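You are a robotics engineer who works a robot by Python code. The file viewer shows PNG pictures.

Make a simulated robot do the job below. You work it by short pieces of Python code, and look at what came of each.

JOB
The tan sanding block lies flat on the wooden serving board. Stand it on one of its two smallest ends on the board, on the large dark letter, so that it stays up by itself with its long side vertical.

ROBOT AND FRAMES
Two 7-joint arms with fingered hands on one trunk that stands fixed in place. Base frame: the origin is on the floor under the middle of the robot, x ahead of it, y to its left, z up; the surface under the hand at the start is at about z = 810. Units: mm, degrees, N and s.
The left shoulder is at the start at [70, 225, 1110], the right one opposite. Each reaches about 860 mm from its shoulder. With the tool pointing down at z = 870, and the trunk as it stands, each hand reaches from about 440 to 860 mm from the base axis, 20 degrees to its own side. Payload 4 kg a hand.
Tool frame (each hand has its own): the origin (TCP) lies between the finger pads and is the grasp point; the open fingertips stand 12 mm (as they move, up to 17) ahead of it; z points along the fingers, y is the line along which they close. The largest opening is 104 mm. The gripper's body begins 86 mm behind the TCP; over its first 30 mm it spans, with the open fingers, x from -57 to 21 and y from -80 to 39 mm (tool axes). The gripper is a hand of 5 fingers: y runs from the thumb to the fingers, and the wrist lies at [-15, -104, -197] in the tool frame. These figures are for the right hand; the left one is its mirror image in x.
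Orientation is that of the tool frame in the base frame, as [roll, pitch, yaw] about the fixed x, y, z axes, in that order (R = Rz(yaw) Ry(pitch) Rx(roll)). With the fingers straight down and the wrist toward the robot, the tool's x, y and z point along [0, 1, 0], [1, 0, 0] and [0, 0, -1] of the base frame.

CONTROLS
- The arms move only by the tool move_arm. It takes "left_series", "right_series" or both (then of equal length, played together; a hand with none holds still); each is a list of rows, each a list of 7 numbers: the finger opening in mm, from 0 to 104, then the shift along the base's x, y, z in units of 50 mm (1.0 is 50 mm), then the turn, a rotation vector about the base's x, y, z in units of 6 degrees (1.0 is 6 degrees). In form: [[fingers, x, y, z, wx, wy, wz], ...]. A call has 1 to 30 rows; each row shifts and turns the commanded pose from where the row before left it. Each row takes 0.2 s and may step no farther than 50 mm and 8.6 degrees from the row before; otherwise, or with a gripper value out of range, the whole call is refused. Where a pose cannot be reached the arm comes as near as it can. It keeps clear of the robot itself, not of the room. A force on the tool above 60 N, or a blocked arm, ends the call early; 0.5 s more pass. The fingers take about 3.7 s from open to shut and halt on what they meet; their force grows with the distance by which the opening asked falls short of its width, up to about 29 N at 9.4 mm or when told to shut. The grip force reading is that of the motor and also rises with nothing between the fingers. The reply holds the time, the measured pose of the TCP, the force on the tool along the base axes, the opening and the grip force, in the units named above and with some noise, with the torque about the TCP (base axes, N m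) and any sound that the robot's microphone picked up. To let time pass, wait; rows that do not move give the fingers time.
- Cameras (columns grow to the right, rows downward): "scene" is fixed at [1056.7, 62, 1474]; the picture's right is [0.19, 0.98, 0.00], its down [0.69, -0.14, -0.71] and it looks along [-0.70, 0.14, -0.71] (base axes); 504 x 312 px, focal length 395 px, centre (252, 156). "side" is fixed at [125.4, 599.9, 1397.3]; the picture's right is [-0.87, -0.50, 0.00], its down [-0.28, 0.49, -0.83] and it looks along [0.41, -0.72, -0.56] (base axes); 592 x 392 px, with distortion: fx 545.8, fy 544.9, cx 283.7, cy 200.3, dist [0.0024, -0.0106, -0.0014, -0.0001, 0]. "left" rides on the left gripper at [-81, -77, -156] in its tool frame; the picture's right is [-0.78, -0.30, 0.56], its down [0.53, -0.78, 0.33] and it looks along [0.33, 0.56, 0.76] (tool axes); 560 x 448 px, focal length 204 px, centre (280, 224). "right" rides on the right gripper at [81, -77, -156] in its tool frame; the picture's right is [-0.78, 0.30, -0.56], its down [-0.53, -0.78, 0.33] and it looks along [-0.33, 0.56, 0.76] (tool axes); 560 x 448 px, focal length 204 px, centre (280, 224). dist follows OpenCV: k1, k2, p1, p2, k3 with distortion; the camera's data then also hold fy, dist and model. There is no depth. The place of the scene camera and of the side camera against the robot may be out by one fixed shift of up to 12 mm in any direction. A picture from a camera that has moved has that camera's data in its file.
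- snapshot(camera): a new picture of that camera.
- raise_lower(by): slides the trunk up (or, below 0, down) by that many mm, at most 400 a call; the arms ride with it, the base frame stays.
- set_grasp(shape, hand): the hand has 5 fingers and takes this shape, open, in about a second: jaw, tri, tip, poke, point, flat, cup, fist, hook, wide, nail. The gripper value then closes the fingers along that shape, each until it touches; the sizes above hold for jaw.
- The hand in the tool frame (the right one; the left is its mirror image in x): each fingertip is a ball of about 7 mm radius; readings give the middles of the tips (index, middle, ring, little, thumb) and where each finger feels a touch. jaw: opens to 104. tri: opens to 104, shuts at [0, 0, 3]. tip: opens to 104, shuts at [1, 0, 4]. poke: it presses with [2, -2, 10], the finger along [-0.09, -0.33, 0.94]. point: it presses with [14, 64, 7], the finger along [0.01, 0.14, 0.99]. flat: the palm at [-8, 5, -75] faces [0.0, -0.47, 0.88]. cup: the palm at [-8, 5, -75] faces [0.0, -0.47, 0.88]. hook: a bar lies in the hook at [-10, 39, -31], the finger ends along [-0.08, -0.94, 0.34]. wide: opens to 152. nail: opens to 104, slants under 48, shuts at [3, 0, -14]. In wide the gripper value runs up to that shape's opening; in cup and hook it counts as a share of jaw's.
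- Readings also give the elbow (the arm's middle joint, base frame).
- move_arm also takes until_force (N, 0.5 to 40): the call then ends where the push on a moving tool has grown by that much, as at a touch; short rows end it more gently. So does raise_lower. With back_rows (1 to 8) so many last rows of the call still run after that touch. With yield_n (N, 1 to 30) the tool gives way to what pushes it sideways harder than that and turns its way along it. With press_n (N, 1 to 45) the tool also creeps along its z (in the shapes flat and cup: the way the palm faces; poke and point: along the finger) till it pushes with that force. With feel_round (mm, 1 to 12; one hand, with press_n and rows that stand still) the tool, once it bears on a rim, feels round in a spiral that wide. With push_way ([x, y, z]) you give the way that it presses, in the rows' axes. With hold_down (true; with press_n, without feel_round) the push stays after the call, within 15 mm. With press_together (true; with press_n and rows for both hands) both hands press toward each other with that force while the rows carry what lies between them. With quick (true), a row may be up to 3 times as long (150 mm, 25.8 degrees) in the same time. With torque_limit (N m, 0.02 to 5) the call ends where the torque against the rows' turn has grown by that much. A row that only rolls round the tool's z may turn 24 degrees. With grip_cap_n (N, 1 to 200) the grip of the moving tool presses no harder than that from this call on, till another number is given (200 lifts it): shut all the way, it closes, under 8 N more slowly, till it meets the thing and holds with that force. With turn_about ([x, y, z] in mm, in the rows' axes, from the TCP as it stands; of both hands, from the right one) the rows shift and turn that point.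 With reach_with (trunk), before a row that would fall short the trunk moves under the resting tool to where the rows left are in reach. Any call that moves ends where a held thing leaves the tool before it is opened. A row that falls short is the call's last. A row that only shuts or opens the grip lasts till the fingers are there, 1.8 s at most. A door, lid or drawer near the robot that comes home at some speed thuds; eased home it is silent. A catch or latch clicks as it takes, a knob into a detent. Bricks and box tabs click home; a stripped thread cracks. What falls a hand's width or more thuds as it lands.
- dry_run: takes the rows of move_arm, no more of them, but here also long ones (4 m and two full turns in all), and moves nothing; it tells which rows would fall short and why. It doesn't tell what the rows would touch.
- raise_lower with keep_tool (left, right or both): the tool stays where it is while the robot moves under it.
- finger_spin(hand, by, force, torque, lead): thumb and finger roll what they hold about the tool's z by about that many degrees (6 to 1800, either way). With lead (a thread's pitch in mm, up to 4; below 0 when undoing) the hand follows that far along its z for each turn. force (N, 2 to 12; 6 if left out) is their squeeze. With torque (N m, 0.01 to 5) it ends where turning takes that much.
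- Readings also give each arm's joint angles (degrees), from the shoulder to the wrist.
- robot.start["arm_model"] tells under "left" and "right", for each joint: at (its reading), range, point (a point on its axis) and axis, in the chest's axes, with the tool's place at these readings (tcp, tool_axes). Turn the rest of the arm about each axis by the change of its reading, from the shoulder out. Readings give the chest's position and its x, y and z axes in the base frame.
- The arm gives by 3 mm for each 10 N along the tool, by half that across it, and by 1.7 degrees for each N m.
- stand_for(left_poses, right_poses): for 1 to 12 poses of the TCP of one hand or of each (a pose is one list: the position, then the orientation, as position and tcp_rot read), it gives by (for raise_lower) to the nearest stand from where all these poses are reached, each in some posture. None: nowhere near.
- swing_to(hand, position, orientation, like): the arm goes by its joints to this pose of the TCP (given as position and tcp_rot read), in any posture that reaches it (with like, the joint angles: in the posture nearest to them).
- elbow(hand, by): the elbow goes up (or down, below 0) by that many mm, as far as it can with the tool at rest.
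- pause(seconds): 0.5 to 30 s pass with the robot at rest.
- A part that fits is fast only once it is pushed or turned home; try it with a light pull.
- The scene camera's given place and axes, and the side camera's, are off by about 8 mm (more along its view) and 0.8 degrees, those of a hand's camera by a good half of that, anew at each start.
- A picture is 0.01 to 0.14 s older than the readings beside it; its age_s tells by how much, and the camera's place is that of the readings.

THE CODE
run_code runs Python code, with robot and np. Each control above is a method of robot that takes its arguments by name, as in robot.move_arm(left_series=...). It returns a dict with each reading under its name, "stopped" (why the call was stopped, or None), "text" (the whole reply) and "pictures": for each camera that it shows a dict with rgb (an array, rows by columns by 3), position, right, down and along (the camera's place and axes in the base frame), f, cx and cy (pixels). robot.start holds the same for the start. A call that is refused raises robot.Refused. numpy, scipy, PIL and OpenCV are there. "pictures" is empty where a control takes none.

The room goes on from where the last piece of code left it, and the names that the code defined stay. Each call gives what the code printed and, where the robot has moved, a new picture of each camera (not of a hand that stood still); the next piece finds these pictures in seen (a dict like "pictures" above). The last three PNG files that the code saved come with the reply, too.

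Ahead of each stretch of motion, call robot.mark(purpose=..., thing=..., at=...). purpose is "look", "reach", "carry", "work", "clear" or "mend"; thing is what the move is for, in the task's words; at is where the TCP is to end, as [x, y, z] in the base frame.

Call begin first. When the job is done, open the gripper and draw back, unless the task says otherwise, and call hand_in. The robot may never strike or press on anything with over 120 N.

Request:
begin()

```text
The code runs in /workdir/runs/start0.
clock: 0.0
left_position: [497.9, 353.7, 1074.8]
left_tcp_rot: [180.0, 0.0, 90.0]
left_ft_force: [0.4, -0.5, 0.6]
left_wrist_torque: [0.04, -0.02, 0.01]
left_opening: 103.7
left_gripper_force: 0.0
left_shape: jaw
left_fingertips: [[-5.7, 58.5, 2.7], [10.9, 58.9, 4.4], [28.6, 59.6, 0.1], [42.8, 56.8, -19.0], [-0.5, -59.3, 1.6]]
left_joint angles: [61.4, 58.9, -18.9, 112.5, 66.4, -107.9, 30.5]
left_elbow: [234.4, 503.1, 1045.7]
right_position: [490.5, -107.7, 1057.3]
right_tcp_rot: [180.0, 0.0, 90.1]
right_ft_force: [0.1, -0.6, 0.6]
right_wrist_torque: [-0.01, 0.02, -0.05]
right_opening: 104.1
right_gripper_force: 0.0
right_shape: jaw
right_fingertips: [[7.0, 57.7, 2.6], [-10.7, 59.4, 4.1], [-27.9, 60.0, 0.3], [-43.7, 56.7, -19.2], [0.4, -59.1, 1.6]]
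right_joint angles: [102.2, 38.9, -75.9, 118.7, -107.8, 97.2, -103.8]
right_elbow: [333.6, -415.7, 1171.2]
trunk travel left (down, up): [-605.0, 335.0]
chest position: [0.2, 0.6, 1110.3]
chest axes: [[1.0, -0.0002, -0.0002], [0.0002, 1.0, -0.0001], [0.0002, 0.0001, 1.0]]
at 0 s; pictures: scene, right, left, side
```

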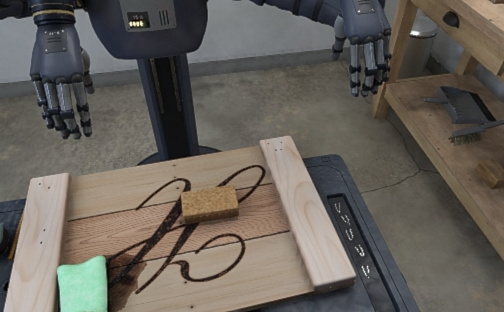

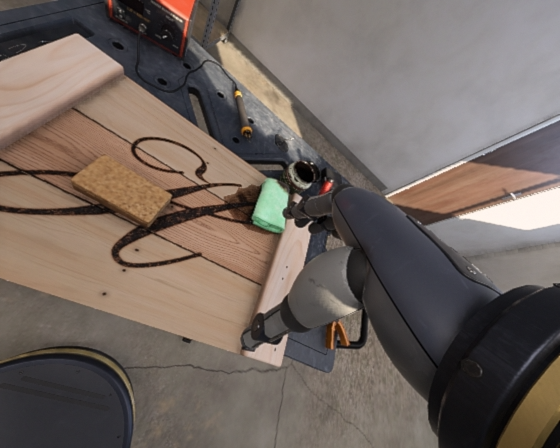

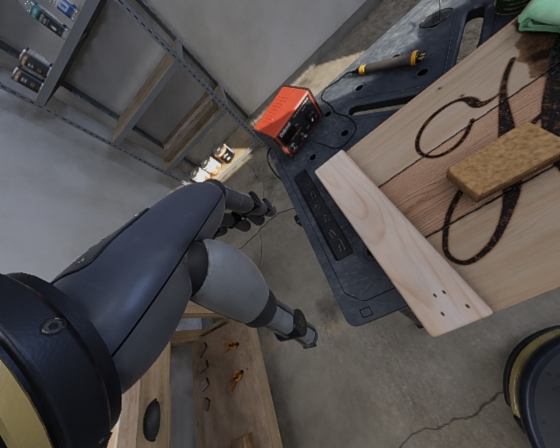

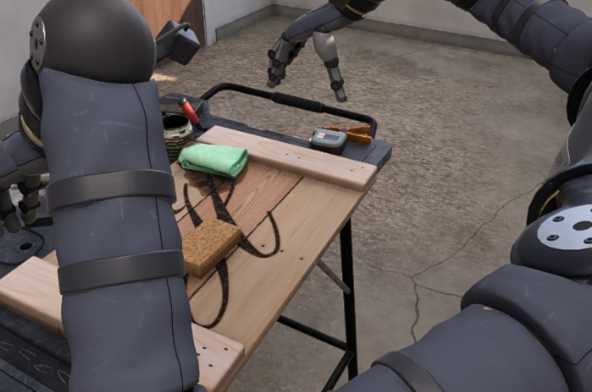

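```python
from PIL import Image
import json
P=robot.start['pictures']
for k,v in P.items():
    print(k,{a:(b if a!='rgb' else b.shape) for a,b in v.items()})
def crop(p,box,s,name):
    im=Image.fromarray(p['rgb']).crop(box); im=im.resize((im.width*s,im.height*s),Image.BICUBIC); im.save(name)
crop(P['scene'],(160,165,270,245),9,'a.png')
crop(P['right'],(60,135,190,240),8,'b.png')
crop(P['left'],(430,105,560,215),8,'c.png')
print(robot.start['arm_model'])
print(robot.start.keys())
```

```text
scene {'position': array([1056.7,   62. , 1474. ]), 'right': array([0.1938, 0.981 , 0.    ]), 'down': array([ 0.6923, -0.1368, -0.7086]), 'along': array([-0.6951,  0.1373, -0.7056]), 'f': 394.6, 'cx': 252.0, 'cy': 156.0, 'age_s': 0.041, 'rgb': (312, 504, 3)}
right {'position': array([ 412.9,  -26.3, 1211.4]), 'right': array([ 0.2947, -0.7768,  0.5566]), 'down': array([-0.7774, -0.5336, -0.333 ]), 'along': array([ 0.5557, -0.3346, -0.7611]), 'f': 203.8, 'cx': 280.0, 'cy': 224.0, 'age_s': 0.02, 'rgb': (448, 560, 3)}
left {'position': array([ 420.7,  272.1, 1231.1]), 'right': array([-0.2958, -0.7758, -0.5574]), 'down': array([-0.7771,  0.5347, -0.3319]), 'along': array([ 0.5555,  0.335 , -0.761 ]), 'f': 203.8, 'cx': 280.0, 'cy': 224.0, 'age_s': 0.032, 'rgb': (448, 560, 3)}
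side {'position': array([ 125.4,  599.9, 1397.3]), 'right': array([-0.8669, -0.4984,  0.    ]), 'down': array([-0.2811,  0.489 , -0.8257]), 'along': array([ 0.4116, -0.7159, -0.564 ]), 'f': 545.8, 'cx': 283.7, 'cy': 200.3, 'fy': 544.9, 'dist': array([ 0.0024, -0.0106, -0.0014, -0.0001,  0.    ]), 'model': 'radial', 'age_s': 0.018, 'rgb': (392, 592, 3)}
{'left': {'at': [61.43, 58.95, -18.93, 112.51, 66.41, -107.91, 30.48], 'range': [[-66.0, 170.0], [-23.0, 147.0], [-147.0, 147.0], [2.0, 144.0], [-164.0, 164.0], [-115.0, 115.0], [-172.0, 172.0]], 'point': [[69.8, 154.9, 0.1], [69.8, 224.9, 0.1], [114.7, 309.7, -24.3], [233.2, 504.3, -67.3], [293.6, 470.9, 6.8], [392.6, 369.2, 162.6], [425.7, 369.2, 118.7]], 'axis': [[0.0, -1.0, -0.0001], [0.4781, -0.0001, 0.8783], [-0.453, -0.8567, 0.2466], [0.5566, -0.4879, -0.6724], [-0.4699, 0.4826, -0.7391], [-0.4051, -0.8619, -0.3052], [-0.6018, 0.0001, 0.7987]], 'slides': [False, False, False, False, False, False, False], 'tcp': [497.0, 354.2, -34.6], 'tool_axes': [[0.0, 1.0, -0.0001], [1.0, 0.0, 0.0], [0.0, -0.0001, -1.0]]}, 'right': {'at': [102.18, 38.94, -75.92, 118.65, -107.8, 97.23, -103.78], 'range': [[-66.0, 170.0], [-23.0, 147.0], [-147.0, 147.0], [2.0, 144.0], [-164.0, 164.0], [-115.0, 115.0], [-172.0, 172.0]], 'point': [[69.8, -155.1, 0.1], [69.8, -225.1, 0.1], [145.1, -287.3, 16.3], [331.6, -417.4, 61.6], [361.4, -325.7, 92.1], [385.3, -122.6, 143.3], [418.4, -122.6, 99.4]], 'axis': [[0.0, -1.0, -0.0001], [0.2112, 0.0001, -0.9774], [0.7602, -0.6286, 0.1642], [-0.3544, -0.1894, 0.9157], [0.1133, 0.9634, 0.2431], [-0.7755, 0.2387, -0.5845], [0.6019, 0.0, -0.7986]], 'slides': [False, False, False, False, False, False, False], 'tcp': [489.7, -107.6, -53.9], 'tool_axes': [[0.0004, 1.0, 0.0003], [1.0, -0.0004, 0.0001], [0.0001,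 0.0003, -1.0]]}}
dict_keys(['stopped', 'text', 'clock', 'left_position', 'left_tcp_rot', 'left_ft_force', 'left_wrist_torque', 'left_opening', 'left_gripper_force', 'left_shape', 'left_fingertips', 'left_joint angles', 'left_elbow', 'right_position', 'right_tcp_rot', 'right_ft_force', 'right_wrist_torque', 'right_opening', 'right_gripper_force', 'right_shape', 'right_fingertips', 'right_joint angles', 'right_elbow', 'trunk travel left (down, up)', 'chest position', 'chest axes', 'pictures', 'arm_model'])
at 0 s; pictures: a.png, b.png, c.png
```

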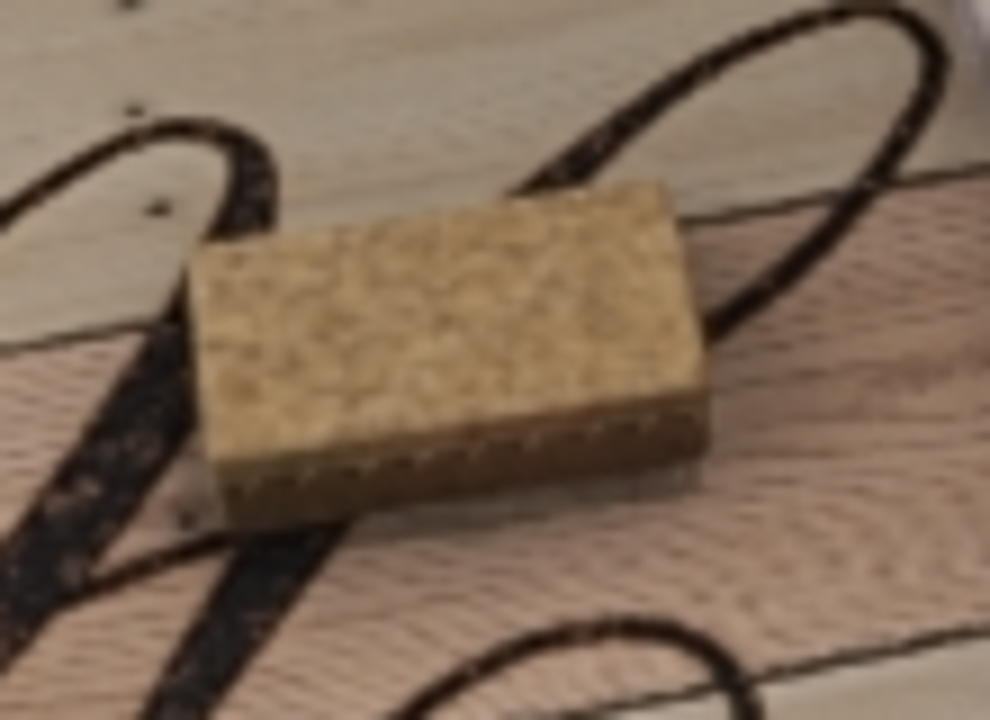

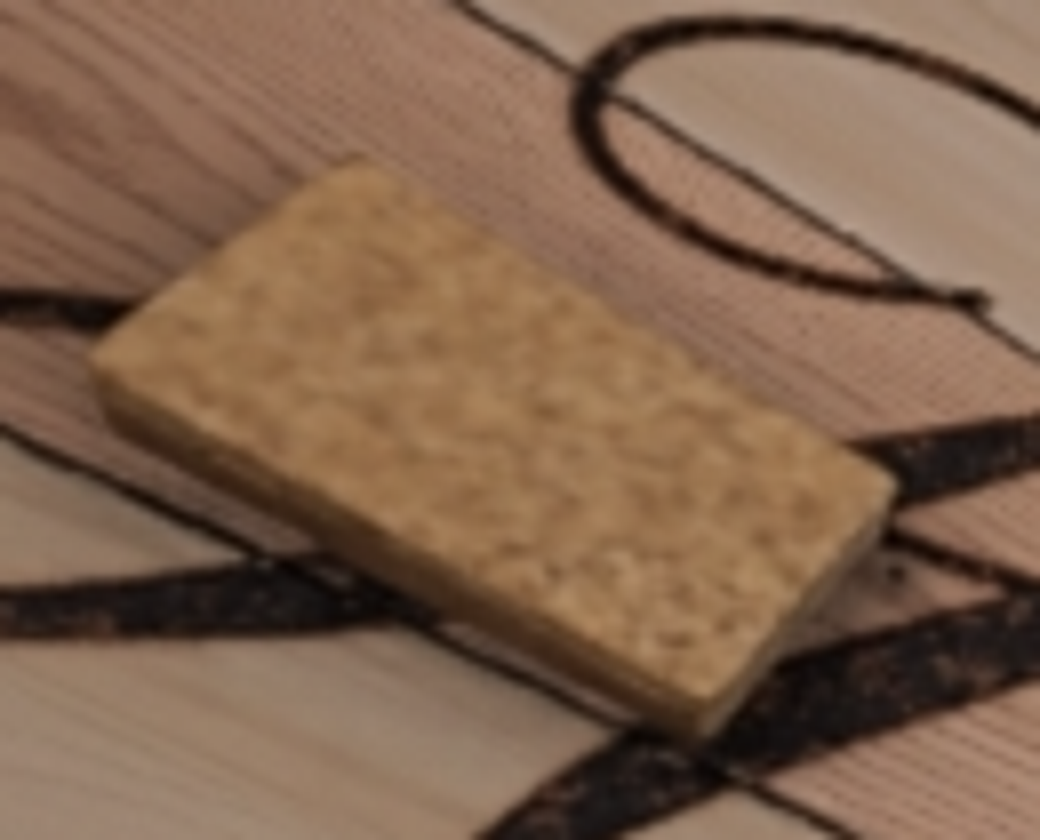

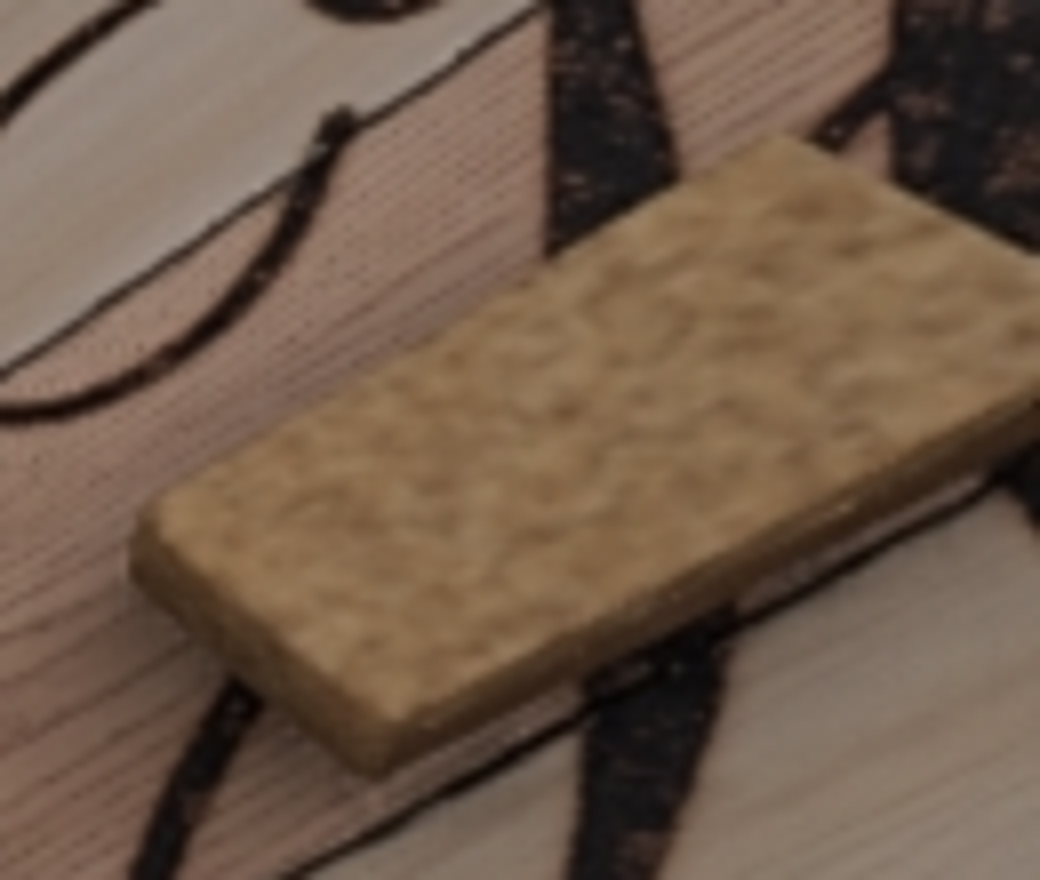

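```python
crop(P['side'],(165,200,295,340),7,'a.png')
crop(P['scene'],(0,120,420,312),3,'b.png')
crop(P['right'],(0,20,360,380),3,'c.png')
```

```text
at 0 s; pictures: a.png, b.png, c.png
```

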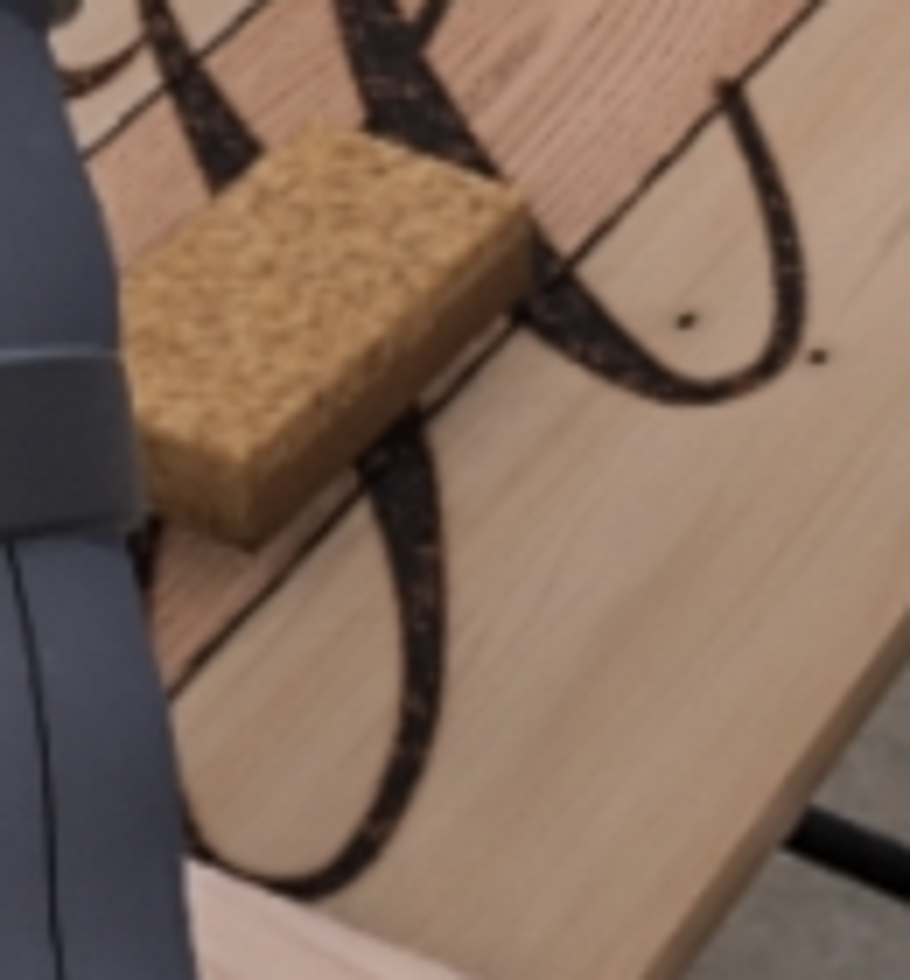

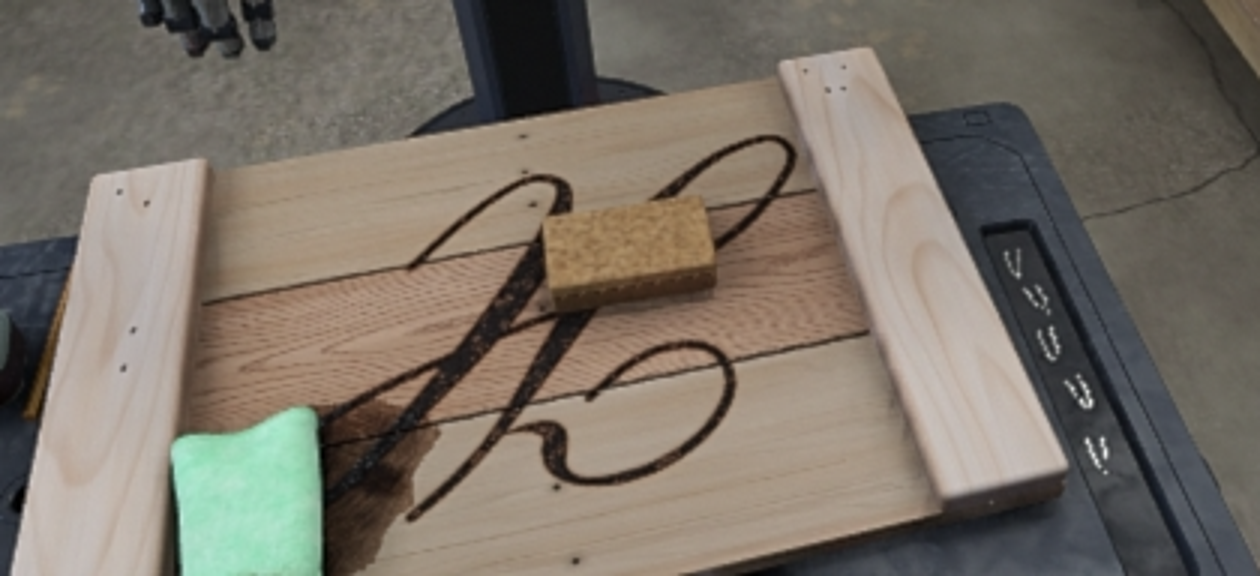

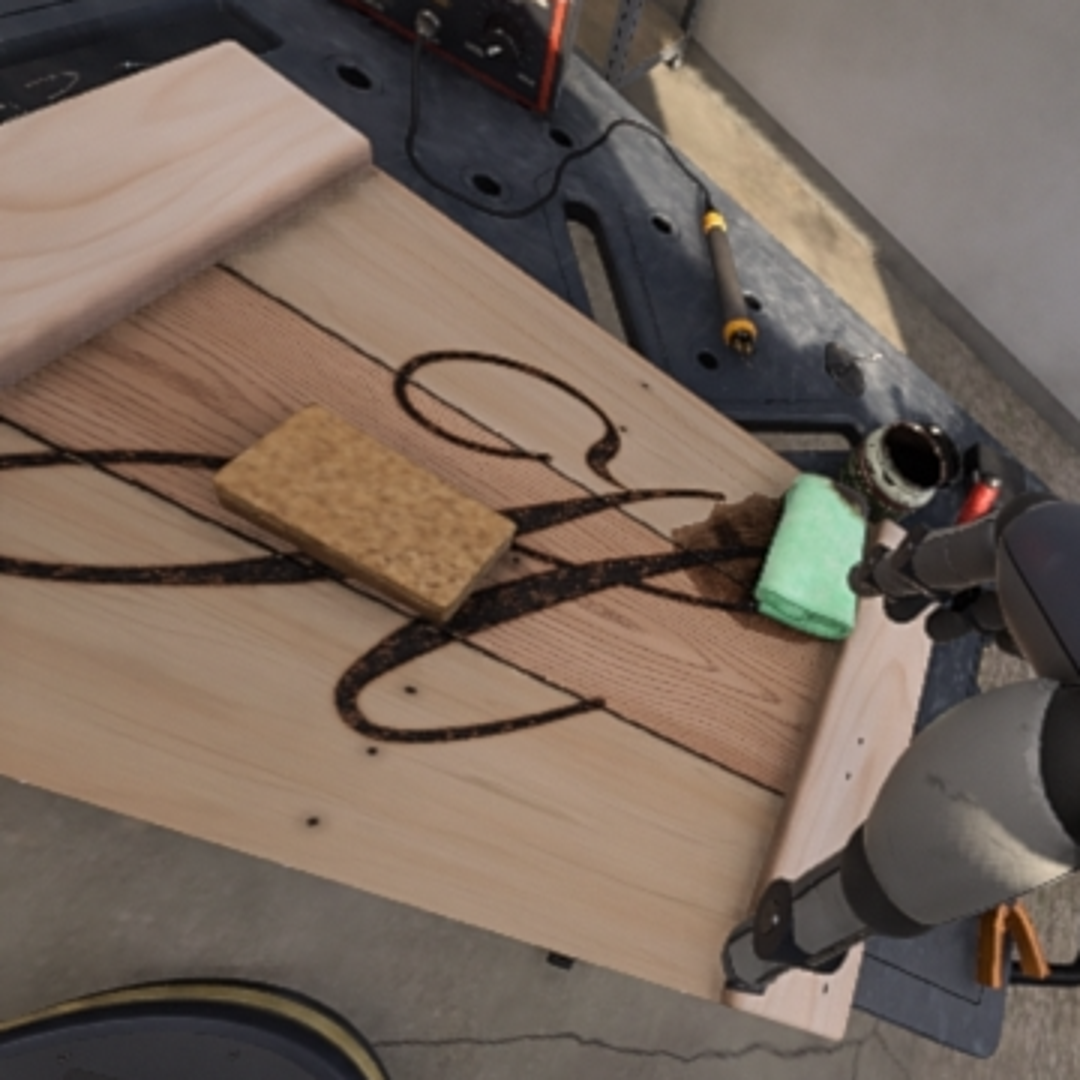

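```python
from scipy.optimize import least_squares
from scipy.spatial.transform import Rotation as Rot
import cv2
def proj(p,X,d=np.zeros(6)):
    R=np.array([p['right'],p['down'],p['along']])@Rot.from_rotvec(np.radians(d[3:])).as_matrix().T
    c=(np.atleast_2d(X)-p['position']-d[:3])@R.T
    return np.c_[p['f']*c[:,0]/c[:,2]+p['cx'],p.get('fy',p['f'])*c[:,1]/c[:,2]+p['cy']]
def back(p,uv,z,d=np.zeros(6)):
    R=np.array([p['right'],p['down'],p['along']])@Rot.from_rotvec(np.radians(d[3:])).as_matrix().T
    r=np.array([(uv[0]-p['cx'])/p['f'],(uv[1]-p['cy'])/p.get('fy',p['f']),1])@R
    o=p['position']+d[:3]
    return o+r*(z-o[2])/r[2]
def U(o,s,d): return {k:np.array(v)/s+o for k,v in d.items()}
obs={'scene':{**U((160,165),9,dict(A=(190,247),B=(665,182),C=(708,385),D=(215,463),c=(708,455),d=(228,530))),
              **U((0,120),3,dict(k1=(533,204),k2=(525,172),k3=(522,136),t1=(411,268),t2=(591,398),t3=(410,520),k4=(557,488),k5=(575,561)))},
     'right':{**U((60,135),8,dict(A=(708,700),B=(88,358),C=(360,155),D=(900,480),a=(697,745),b=(103,420))),
              **U((0,20),3,dict(k1=(410,690),k2=(372,750),k3=(312,821),t1=(603,704),t2=(549,458),t3=(723,496),k4=(623,429),k5=(645,385)))},
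     'left':U((430,105),8,dict(B=(393,722),C=(145,510),D=(780,130),b=(375,782),c=(130,570),t2=(343,112))),
     'side':U((165,200),7,dict(A=(527,195),B=(243,462),D=(315,118),b=(247,548),a=(533,285),k1=(686,320),k2=(819,356),t1=(724,85)))}
marks=['k1','k2','k3','k4','k5','t1','t2','t3']
cams=list(obs)
def model(x):
    cx,cy,z0,yaw,W,L,H=x[:7]
    R=Rot.from_euler('z',yaw,degrees=True).as_matrix()
    pts={}
    for n,(a,b) in dict(A=(-1,-1),B=(-1,1),C=(1,1),D=(1,-1)).items():
        q=R@[a*W/2,b*L/2,0]+[cx,cy,z0]
        pts[n]=q+[0,0,H]; pts[n.lower()]=q
    for i,m in enumerate(marks): pts[m]=np.r_[x[7+2*i:9+2*i],z0]
    return pts
n0=7+2*len(marks)
def res(x):
    pts=model(x); r=[]
    for i,c in enumerate(cams):
        d=x[n0+6*i:n0+6*i+6]
        for k,uv in obs[c].items(): r+=list((proj(P[c],pts[k],d)[0]-uv)/0.6)
        s=(6,0.5) if c in('scene','side') else (2.8,0.3)
        r+=list(d[:3]/s[0])+list(d[3:]/s[1])
    return np.array(r)
x0=np.r_[560,60,810,0,60,120,25,np.tile([560,0],len(marks)),np.zeros(24)]
S=least_squares(res,x0)
np.set_printoptions(precision=2,suppress=True,linewidth=150)
print(S.x[:7],np.sqrt(np.diag(np.linalg.inv(S.jac.T@S.jac)))[:7],S.cost)
D={c:S.x[n0+6*i:n0+6*i+6] for i,c in enumerate(cams)}
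print(D); print(model(S.x))
z0=S.x[2]
def ortho(p,d,z,name,x=(350,850),y=(-350,400),s=1.5):
    xs=np.arange(x[1],x[0],-1/s); ys=np.arange(y[1],y[0],-1/s)
    X,Y=np.meshgrid(xs,ys,indexing='ij')
    uv=proj(p,np.c_[X.ravel(),Y.ravel(),np.full(X.size,z)],d)-0.5
    im=cv2.remap(p['rgb'],uv[:,0].reshape(X.shape).astype('f4'),uv[:,1].reshape(X.shape).astype('f4'),cv2.INTER_CUBIC)
    for v in range(-400,1000,50):
        r=int((x[1]-v)*s); c=int((y[1]-v)*s)
        if 0<=r<im.shape[0]: im[r,::4]=(0,255,255); cv2.putText(im,str(v),(0,r),0,0.4,(255,255,0))
        if 0<=c<im.shape[1]: im[::4,c]=(0,255,255); cv2.putText(im,str(v),(c,12),0,0.4,(255,255,0))
    Image.fromarray(im).save(name)
ortho(P['scene'],D['scene'],z0,'a.png'); ortho(P['right'],D['right'],z0,'b.png'); ortho(P['left'],D['left'],z0,'c.png')
```

```text
[558.71  76.99 842.47  -0.35  59.79 106.1   25.19] [2.26 2.28 3.85 0.27 0.65 0.84 0.63] 15.106634951049966
{'scene': array([-0.14,  0.83,  1.24, -0.06,  0.21, -0.24]), 'right': array([-0.09, -0.95,  0.61, -0.22, -0.25,  0.09]), 'left': array([ 0.26,  1.51, -0.36,  0.11, -0.02, -0.11]), 'side': array([-0.61, -3.38, -2.4 , -0.51,  0.4 ,  0.08])}
{'A': array([528.49,  24.12, 867.67]), 'a': array([528.49,  24.12, 842.47]), 'B': array([529.13, 130.22, 867.67]), 'b': array([529.13, 130.22, 842.47]), 'C': array([588.92, 129.85, 867.67]), 'c': array([588.92, 129.85, 842.47]), 'D': array([588.28,  23.76, 867.67]), 'd': array([588.28,  23.76, 842.47]), 'k1': array([491.42,  15.97, 842.47]), 'k2': array([459.22,  12.07, 842.47]), 'k3': array([423.91,  12.99, 842.47]), 'k4': array([710.15,  15.15, 842.47]), 'k5': array([755.65,  21.73, 842.47]), 't1': array([531.93, -68.57, 842.47]), 't2': array([655.27,  39.46, 842.47]), 't3': array([713.28, -67.51, 842.47])}
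at 0 s; pictures: a.png, b.png, c.png
```

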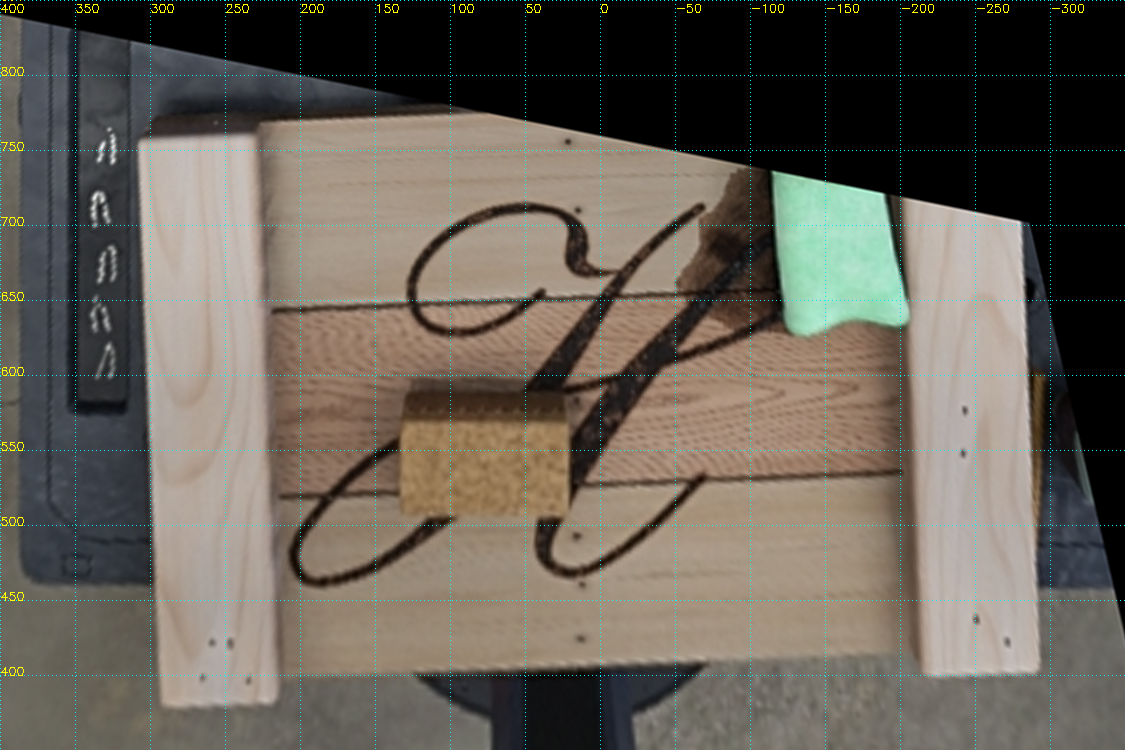

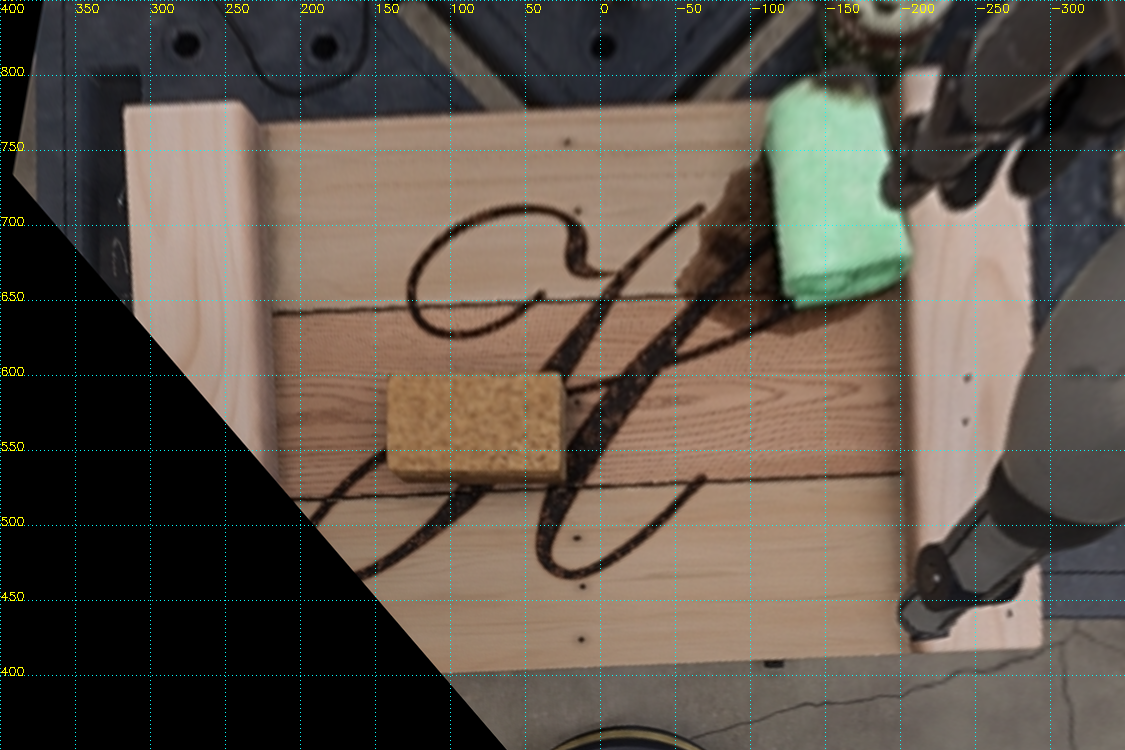

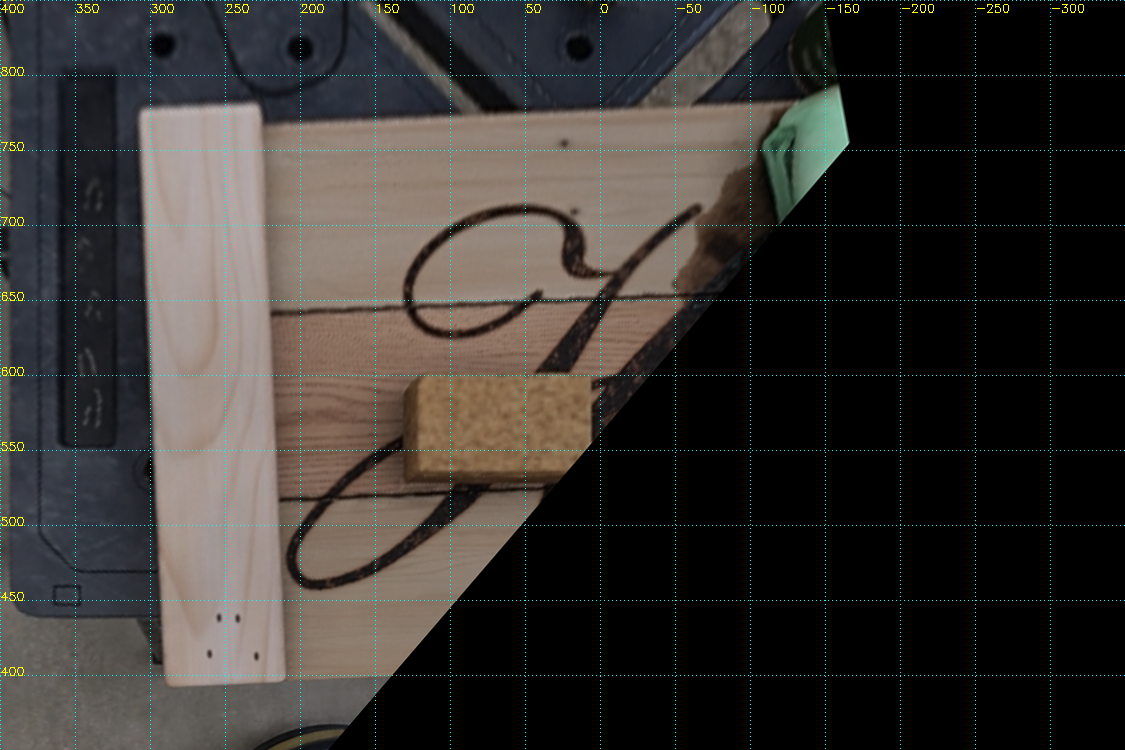

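```python
R0=np.array([[0,1,0],[1,0,0],[0,0,-1.]]).T
def Rt(th,yaw=0): return Rot.from_euler('z',yaw,degrees=True)*Rot.from_euler('x',th,degrees=True)*Rot.from_matrix(R0)
def pose(r,h='right'): return np.array(r[h+'_position']),Rot.from_euler('xyz',r[h+'_tcp_rot'],degrees=True)
def rows_from(p,R,wps):
    out=[]
    for g,q,Q in wps:
        out.append([float(g),*map(float,(np.array(q)-p)/50),*map(float,np.degrees((Q*R.inv()).as_rotvec())/6)]); p=np.array(q,float);R=Q
    return out
p,R=pose(robot.start)
for th in (-20,-25,-35):
    w=[(88,(559,118,915),Rt(th)),(88,(559,104,862),Rt(th)),(50,(562,90,900),Rt(th+15)),(50,(570,50,935),Rt(th+50)),(50,(580,-8,935),Rt(th+90)),(50,(580,-8,921),Rt(th+90)),(90,(570,-100,990),Rt(th+90))]
    print(th,robot.dry_run(right_series=rows_from(p,R,w))['text'])
```

```text
-20 every row is in reach
right fingertips at the last pose, as now bent (base frame): [[627.0, -95.0, 993.0], [628.0, -100.0, 977.0], [628.0, -109.0, 963.0], [626.0, -132.0, 955.0], [510.0, -98.0, 988.0]]
-25 every row is in reach
right fingertips at the last pose, as now bent (base frame): [[627.0, -95.0, 993.0], [628.0, -101.0, 977.0], [628.0, -112.0, 964.0], [626.0, -135.0, 958.0], [510.0, -98.0, 988.0]]
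-35 right hand would fall short: row 1, 2 (row 1: the arm would meet the robot's body; short by 9.0 mm and 1.0 degrees; another posture of the arm reaches the last pose; with reach_with the robot looks for a place from which the rows are in reach)
right fingertips at the last pose, as now bent (base frame): [[627.0, -94.0, 992.0], [628.0, -103.0, 978.0], [628.0, -116.0, 966.0], [626.0, -140.0, 965.0], [510.0, -98.0, 988.0]]
at 0 s; pictures: scene, side
```

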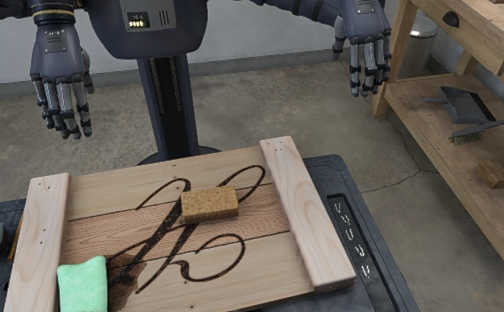

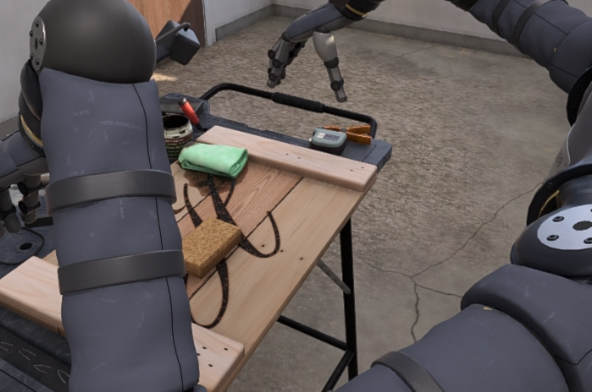

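```python
TH=-22
def ease(t): return t*t*(3-2*t)
def bez(c,t):
    c=[np.array(a,float) for a in c]
    while len(c)>1: c=[a*(1-t)+b*t for a,b in zip(c,c[1:])]
    return c[0]
G=np.array([559,104,862.]); zt=Rt(TH).apply([0,0,1])
pre=G-55*zt
N=14
w=[]
for i in range(1,N+1):
    s=ease(i/N)
    w.append((86,bez([p,(530,30,1030),pre-60*zt,pre],s),Rt(TH*s,-0.35*s)))
rows=rows_from(p,R,w)
print(max(np.linalg.norm(a[1:4]) for a in rows))
t=robot.dry_run(right_series=rows)['text']; print(t)
if t.startswith('every row'):
    robot.mark(purpose='reach',thing='tan sanding block',at=G.tolist())
    r=robot.set_grasp(shape='tri',hand='right')
    r=robot.move_arm(right_series=rows); print(r['text'])
    cp,cR=w[-1][1],w[-1][2]
```

```text
0.7501018377418637
every row is in reach
right fingertips at the last pose, as now bent (base frame): [[616.0, 129.0, 907.0], [617.0, 113.0, 912.0], [617.0, 98.0, 923.0], [615.0, 92.0, 946.0], [499.0, 125.0, 910.0]]
clock: 4.3
left_position: [498.2, 353.9, 1074.7]
left_tcp_rot: [180.0, 0.0, 90.0]
left_ft_force: [-0.5, 0.1, 0.6]
left_wrist_torque: [-0.01, 0.0, 0.01]
left_opening: 103.7
left_gripper_force: 0.1
left_shape: jaw
left_fingertips: [[-5.7, 58.5, 2.7], [10.9, 58.9, 4.4], [28.6, 59.6, 0.1], [42.8, 56.8, -19.0], [-0.5, -59.3, 1.6]]
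left_joint angles: [61.6, 59.0, -19.1, 112.4, 66.5, -107.8, 30.5]
left_elbow: [230.5, 503.8, 1044.2]
right_position: [559.7, 125.3, 912.1]
right_tcp_rot: [-179.9, 21.8, 89.4]
right_ft_force: [1.2, -0.3, 0.3]
right_wrist_torque: [0.0, 0.01, 0.0]
right_opening: 85.9
right_gripper_force: 0.0
right_shape: tri
right_fingertips: [[9.0, 50.1, 4.7], [-8.5, 51.0, 4.0], [-24.9, -6.9, -54.7], [-36.2, -8.1, -61.9], [-0.6, -51.1, 3.0]]
right_joint angles: [92.5, -15.7, -95.1, 64.7, -125.7, 98.1, -108.1]
right_elbow: [382.4, -118.5, 1122.6]
right joints allow a turn about the tool's z of: [10.0, -60.0]
trunk travel left (down, up): [-605.0, 335.0]
chest position: [0.4, 0.7, 1110.1]
chest axes: [[1.0, 0.0, -0.0004], [0.0, 1.0, -0.0002], [0.0004, 0.0002, 1.0]]
at 5 s; pictures: scene, right, side
```

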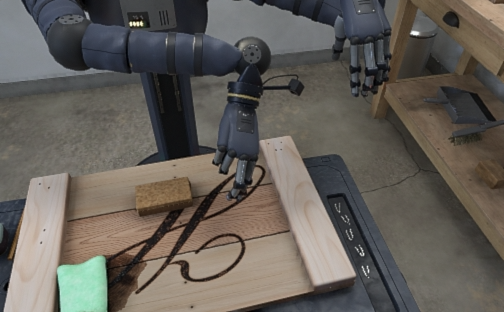

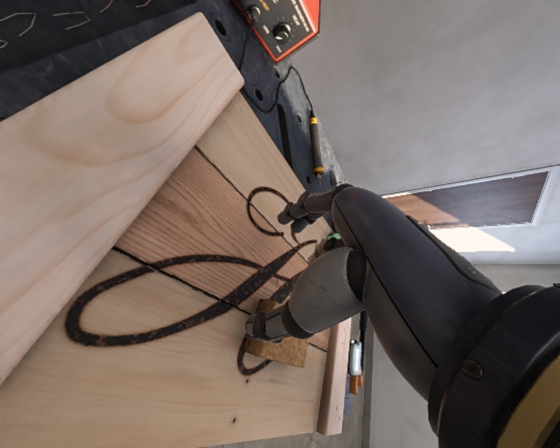

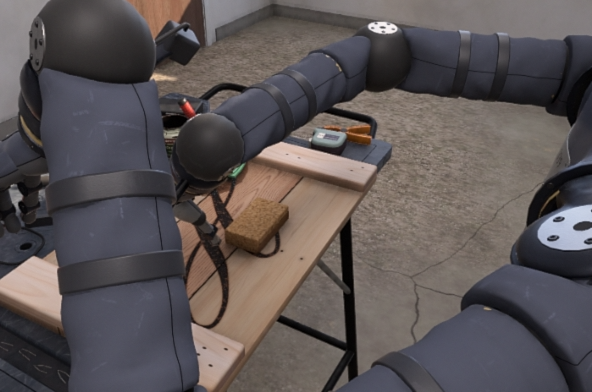

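```python
Q={c:robot.snapshot(camera=c)['pictures'][c] for c in ('scene','side','right')}
crop(Q['scene'],(115,155,225,235),9,'a.png')
crop(Q['side'],(205,180,315,280),9,'b.png')
crop(Q['right'],(225,280,335,390),9,'c.png')
print(np.abs(Q['scene']['rgb'][170:225,125:200].astype(int)-seen['scene']['rgb'][170:225,125:200]).mean())
```

```text
0.7985454545454546
at 5 s; pictures: a.png, b.png, c.png
```

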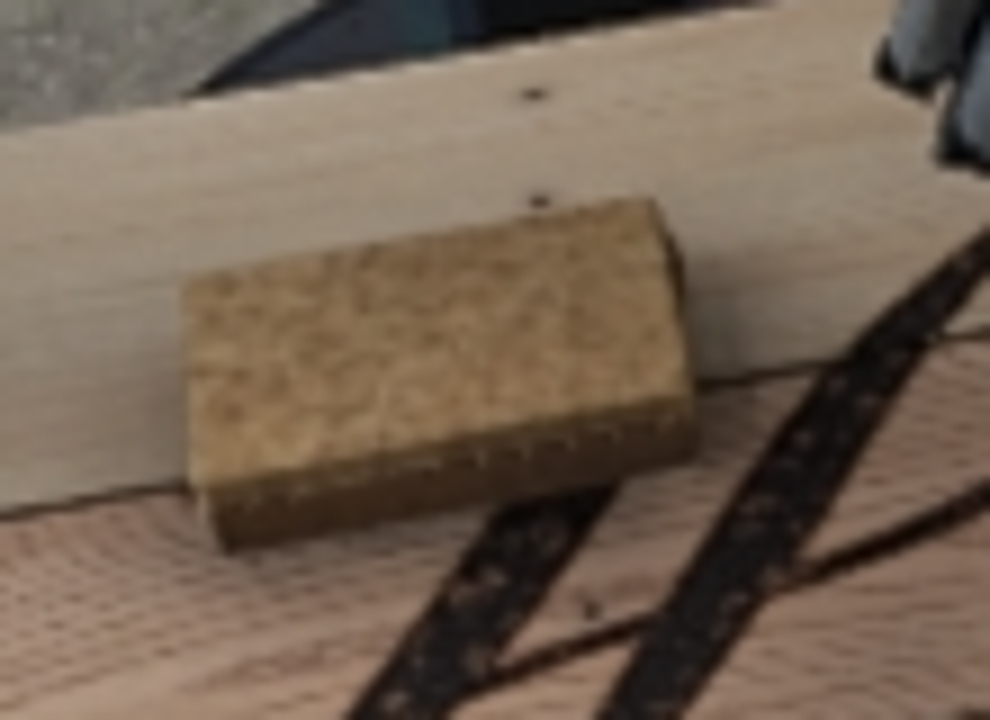

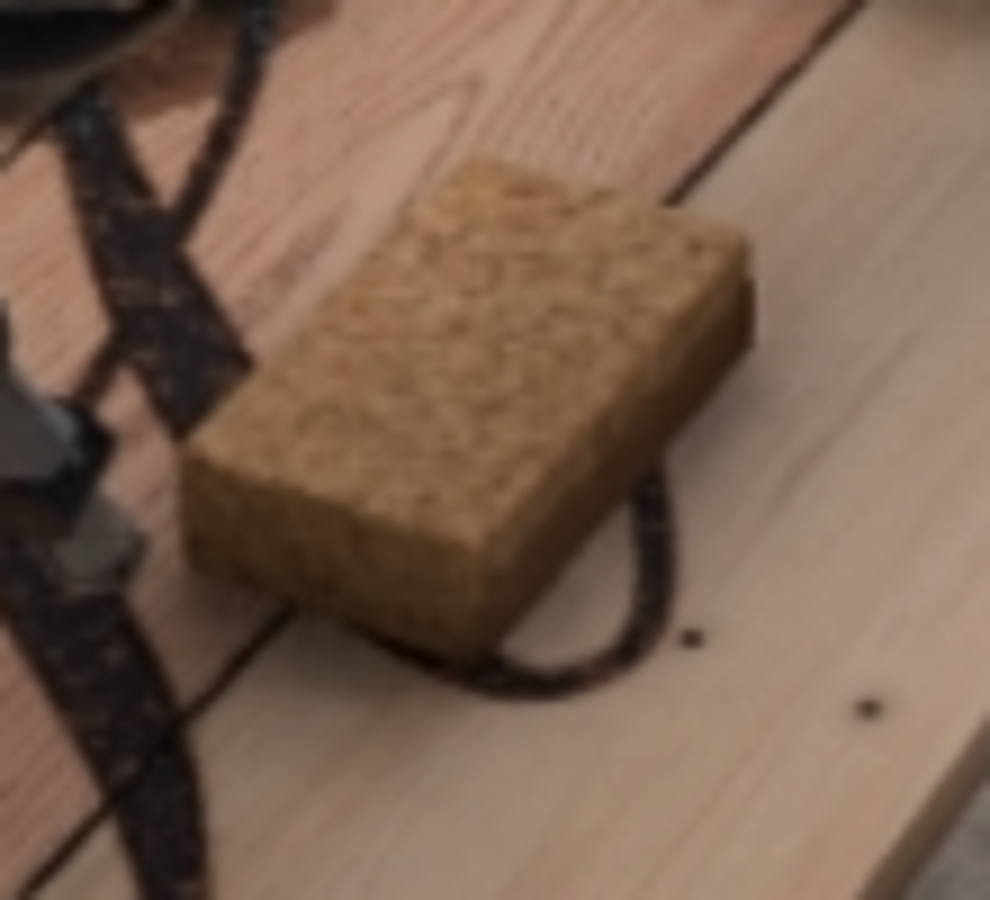

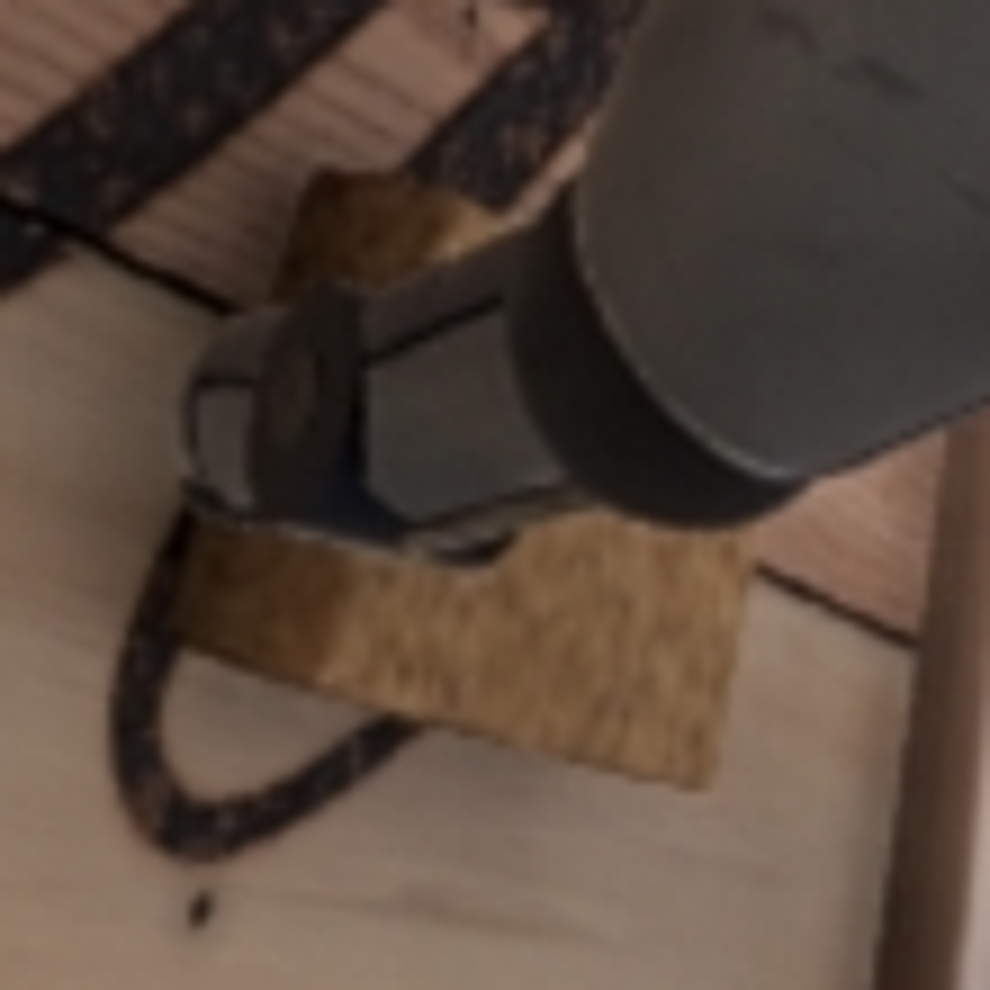

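```python
obs2={'scene':U((115,155),9,dict(A=(180,277),B=(655,195),C=(695,393),D=(195,490),c=(697,458),d=(222,555),k2=(540,202),k3=(533,94))),
      'side':U((205,180),9,dict(A=(752,233),B=(480,548),C=(180,453),D=(477,152),a=(755,340),b=(478,665),c=(188,568),k2=(692,637),k3=(868,708))),
      'right':U((225,280),9,dict(A=(712,795),B=(322,685),b=(165,640),c=(315,168),k2=(200,910)))}
obs2['right']['k3']=np.array([233.8,420.3])
def cam_d(p,p0,d):
    # carry a hand camera's fixed mount error over to a new pose
    M=np.array([p['right'],p['down'],p['along']]).T@np.array([p0['right'],p0['down'],p0['along']])
    return np.r_[M@d[:3],M@d[3:]]
def x2(x):
    y=x.copy(); y[0],y[1],y[3]=x[-3:]; return y
def res2(x):
    r=list(res(x)); pts=model(x2(x))
    for i,c in enumerate(cams):
        if c not in obs2: continue
        d=cam_d(Q[c],P[c],x[n0+6*i:n0+6*i+6])
        for k,uv in obs2[c].items(): r+=list((proj(Q[c],pts[k],d)[0]-uv)/0.6)
    return np.array(r)
S2=least_squares(res2,np.r_[S.x,520,-10,0])
sd=np.sqrt(np.diag(np.linalg.inv(S2.jac.T@S2.jac)))
print(S2.x[:7],S2.x[-3:],sd[:7],sd[-3:],S2.cost)
D={c:S2.x[n0+6*i:n0+6*i+6] for i,c in enumerate(cams)};print(D)
def over(p,c,pts,box,s,name,edges=()):
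    im=np.array(Image.fromarray(p['rgb']).crop(box).resize(((box[2]-box[0])*s,(box[3]-box[1])*s),Image.BICUBIC))
    uv=(proj(p,np.array(pts),cam_d(p,P[c],D[c]))-box[:2])*s
    for u in uv: cv2.circle(im,tuple(int(a) for a in u),4,(0,255,0),-1)
    for a,b in edges: cv2.line(im,tuple(int(t) for t in uv[a]),tuple(int(t) for t in uv[b]),(0,255,255),1)
    Image.fromarray(im).save(name)
pp,RR=pose(r); tips=RR.apply(r['right_fingertips'])+pp; print(tips)
over(Q['scene'],'scene',tips,(200,130,280,210),10,'a.png')
over(Q['side'],'side',tips,(160,190,240,270),10,'b.png')
over(Q['right'],'right',tips,(230,170,370,350),6,'c.png')
```

```text
[558.78  77.06 833.47  -0.18  60.68 107.65  26.34] [519.18 -14.28   3.46] [2.13 1.94 1.62 0.25 0.4  0.43 0.41] [2.19 1.97 0.31] 35.92112365694999
{'scene': array([ 5.41,  0.46,  4.29,  0.09,  0.02, -0.04]), 'right': array([ 0.89, -3.05, -1.42, -0.24,  0.14,  0.39]), 'left': array([-1.1 ,  3.32, -1.57,  0.29,  0.15, -0.03]), 'side': array([-4.15, -2.15, -4.22, -0.3 ,  0.49,  0.19])}
[[609.86 131.35 904.31]
 [610.59 115.36 911.46]
 [552.87 122.57 972.15]
 [551.6  114.77 983.03]
 [508.58 124.2  909.62]]
at 5 s; pictures: a.png, b.png, c.png
```

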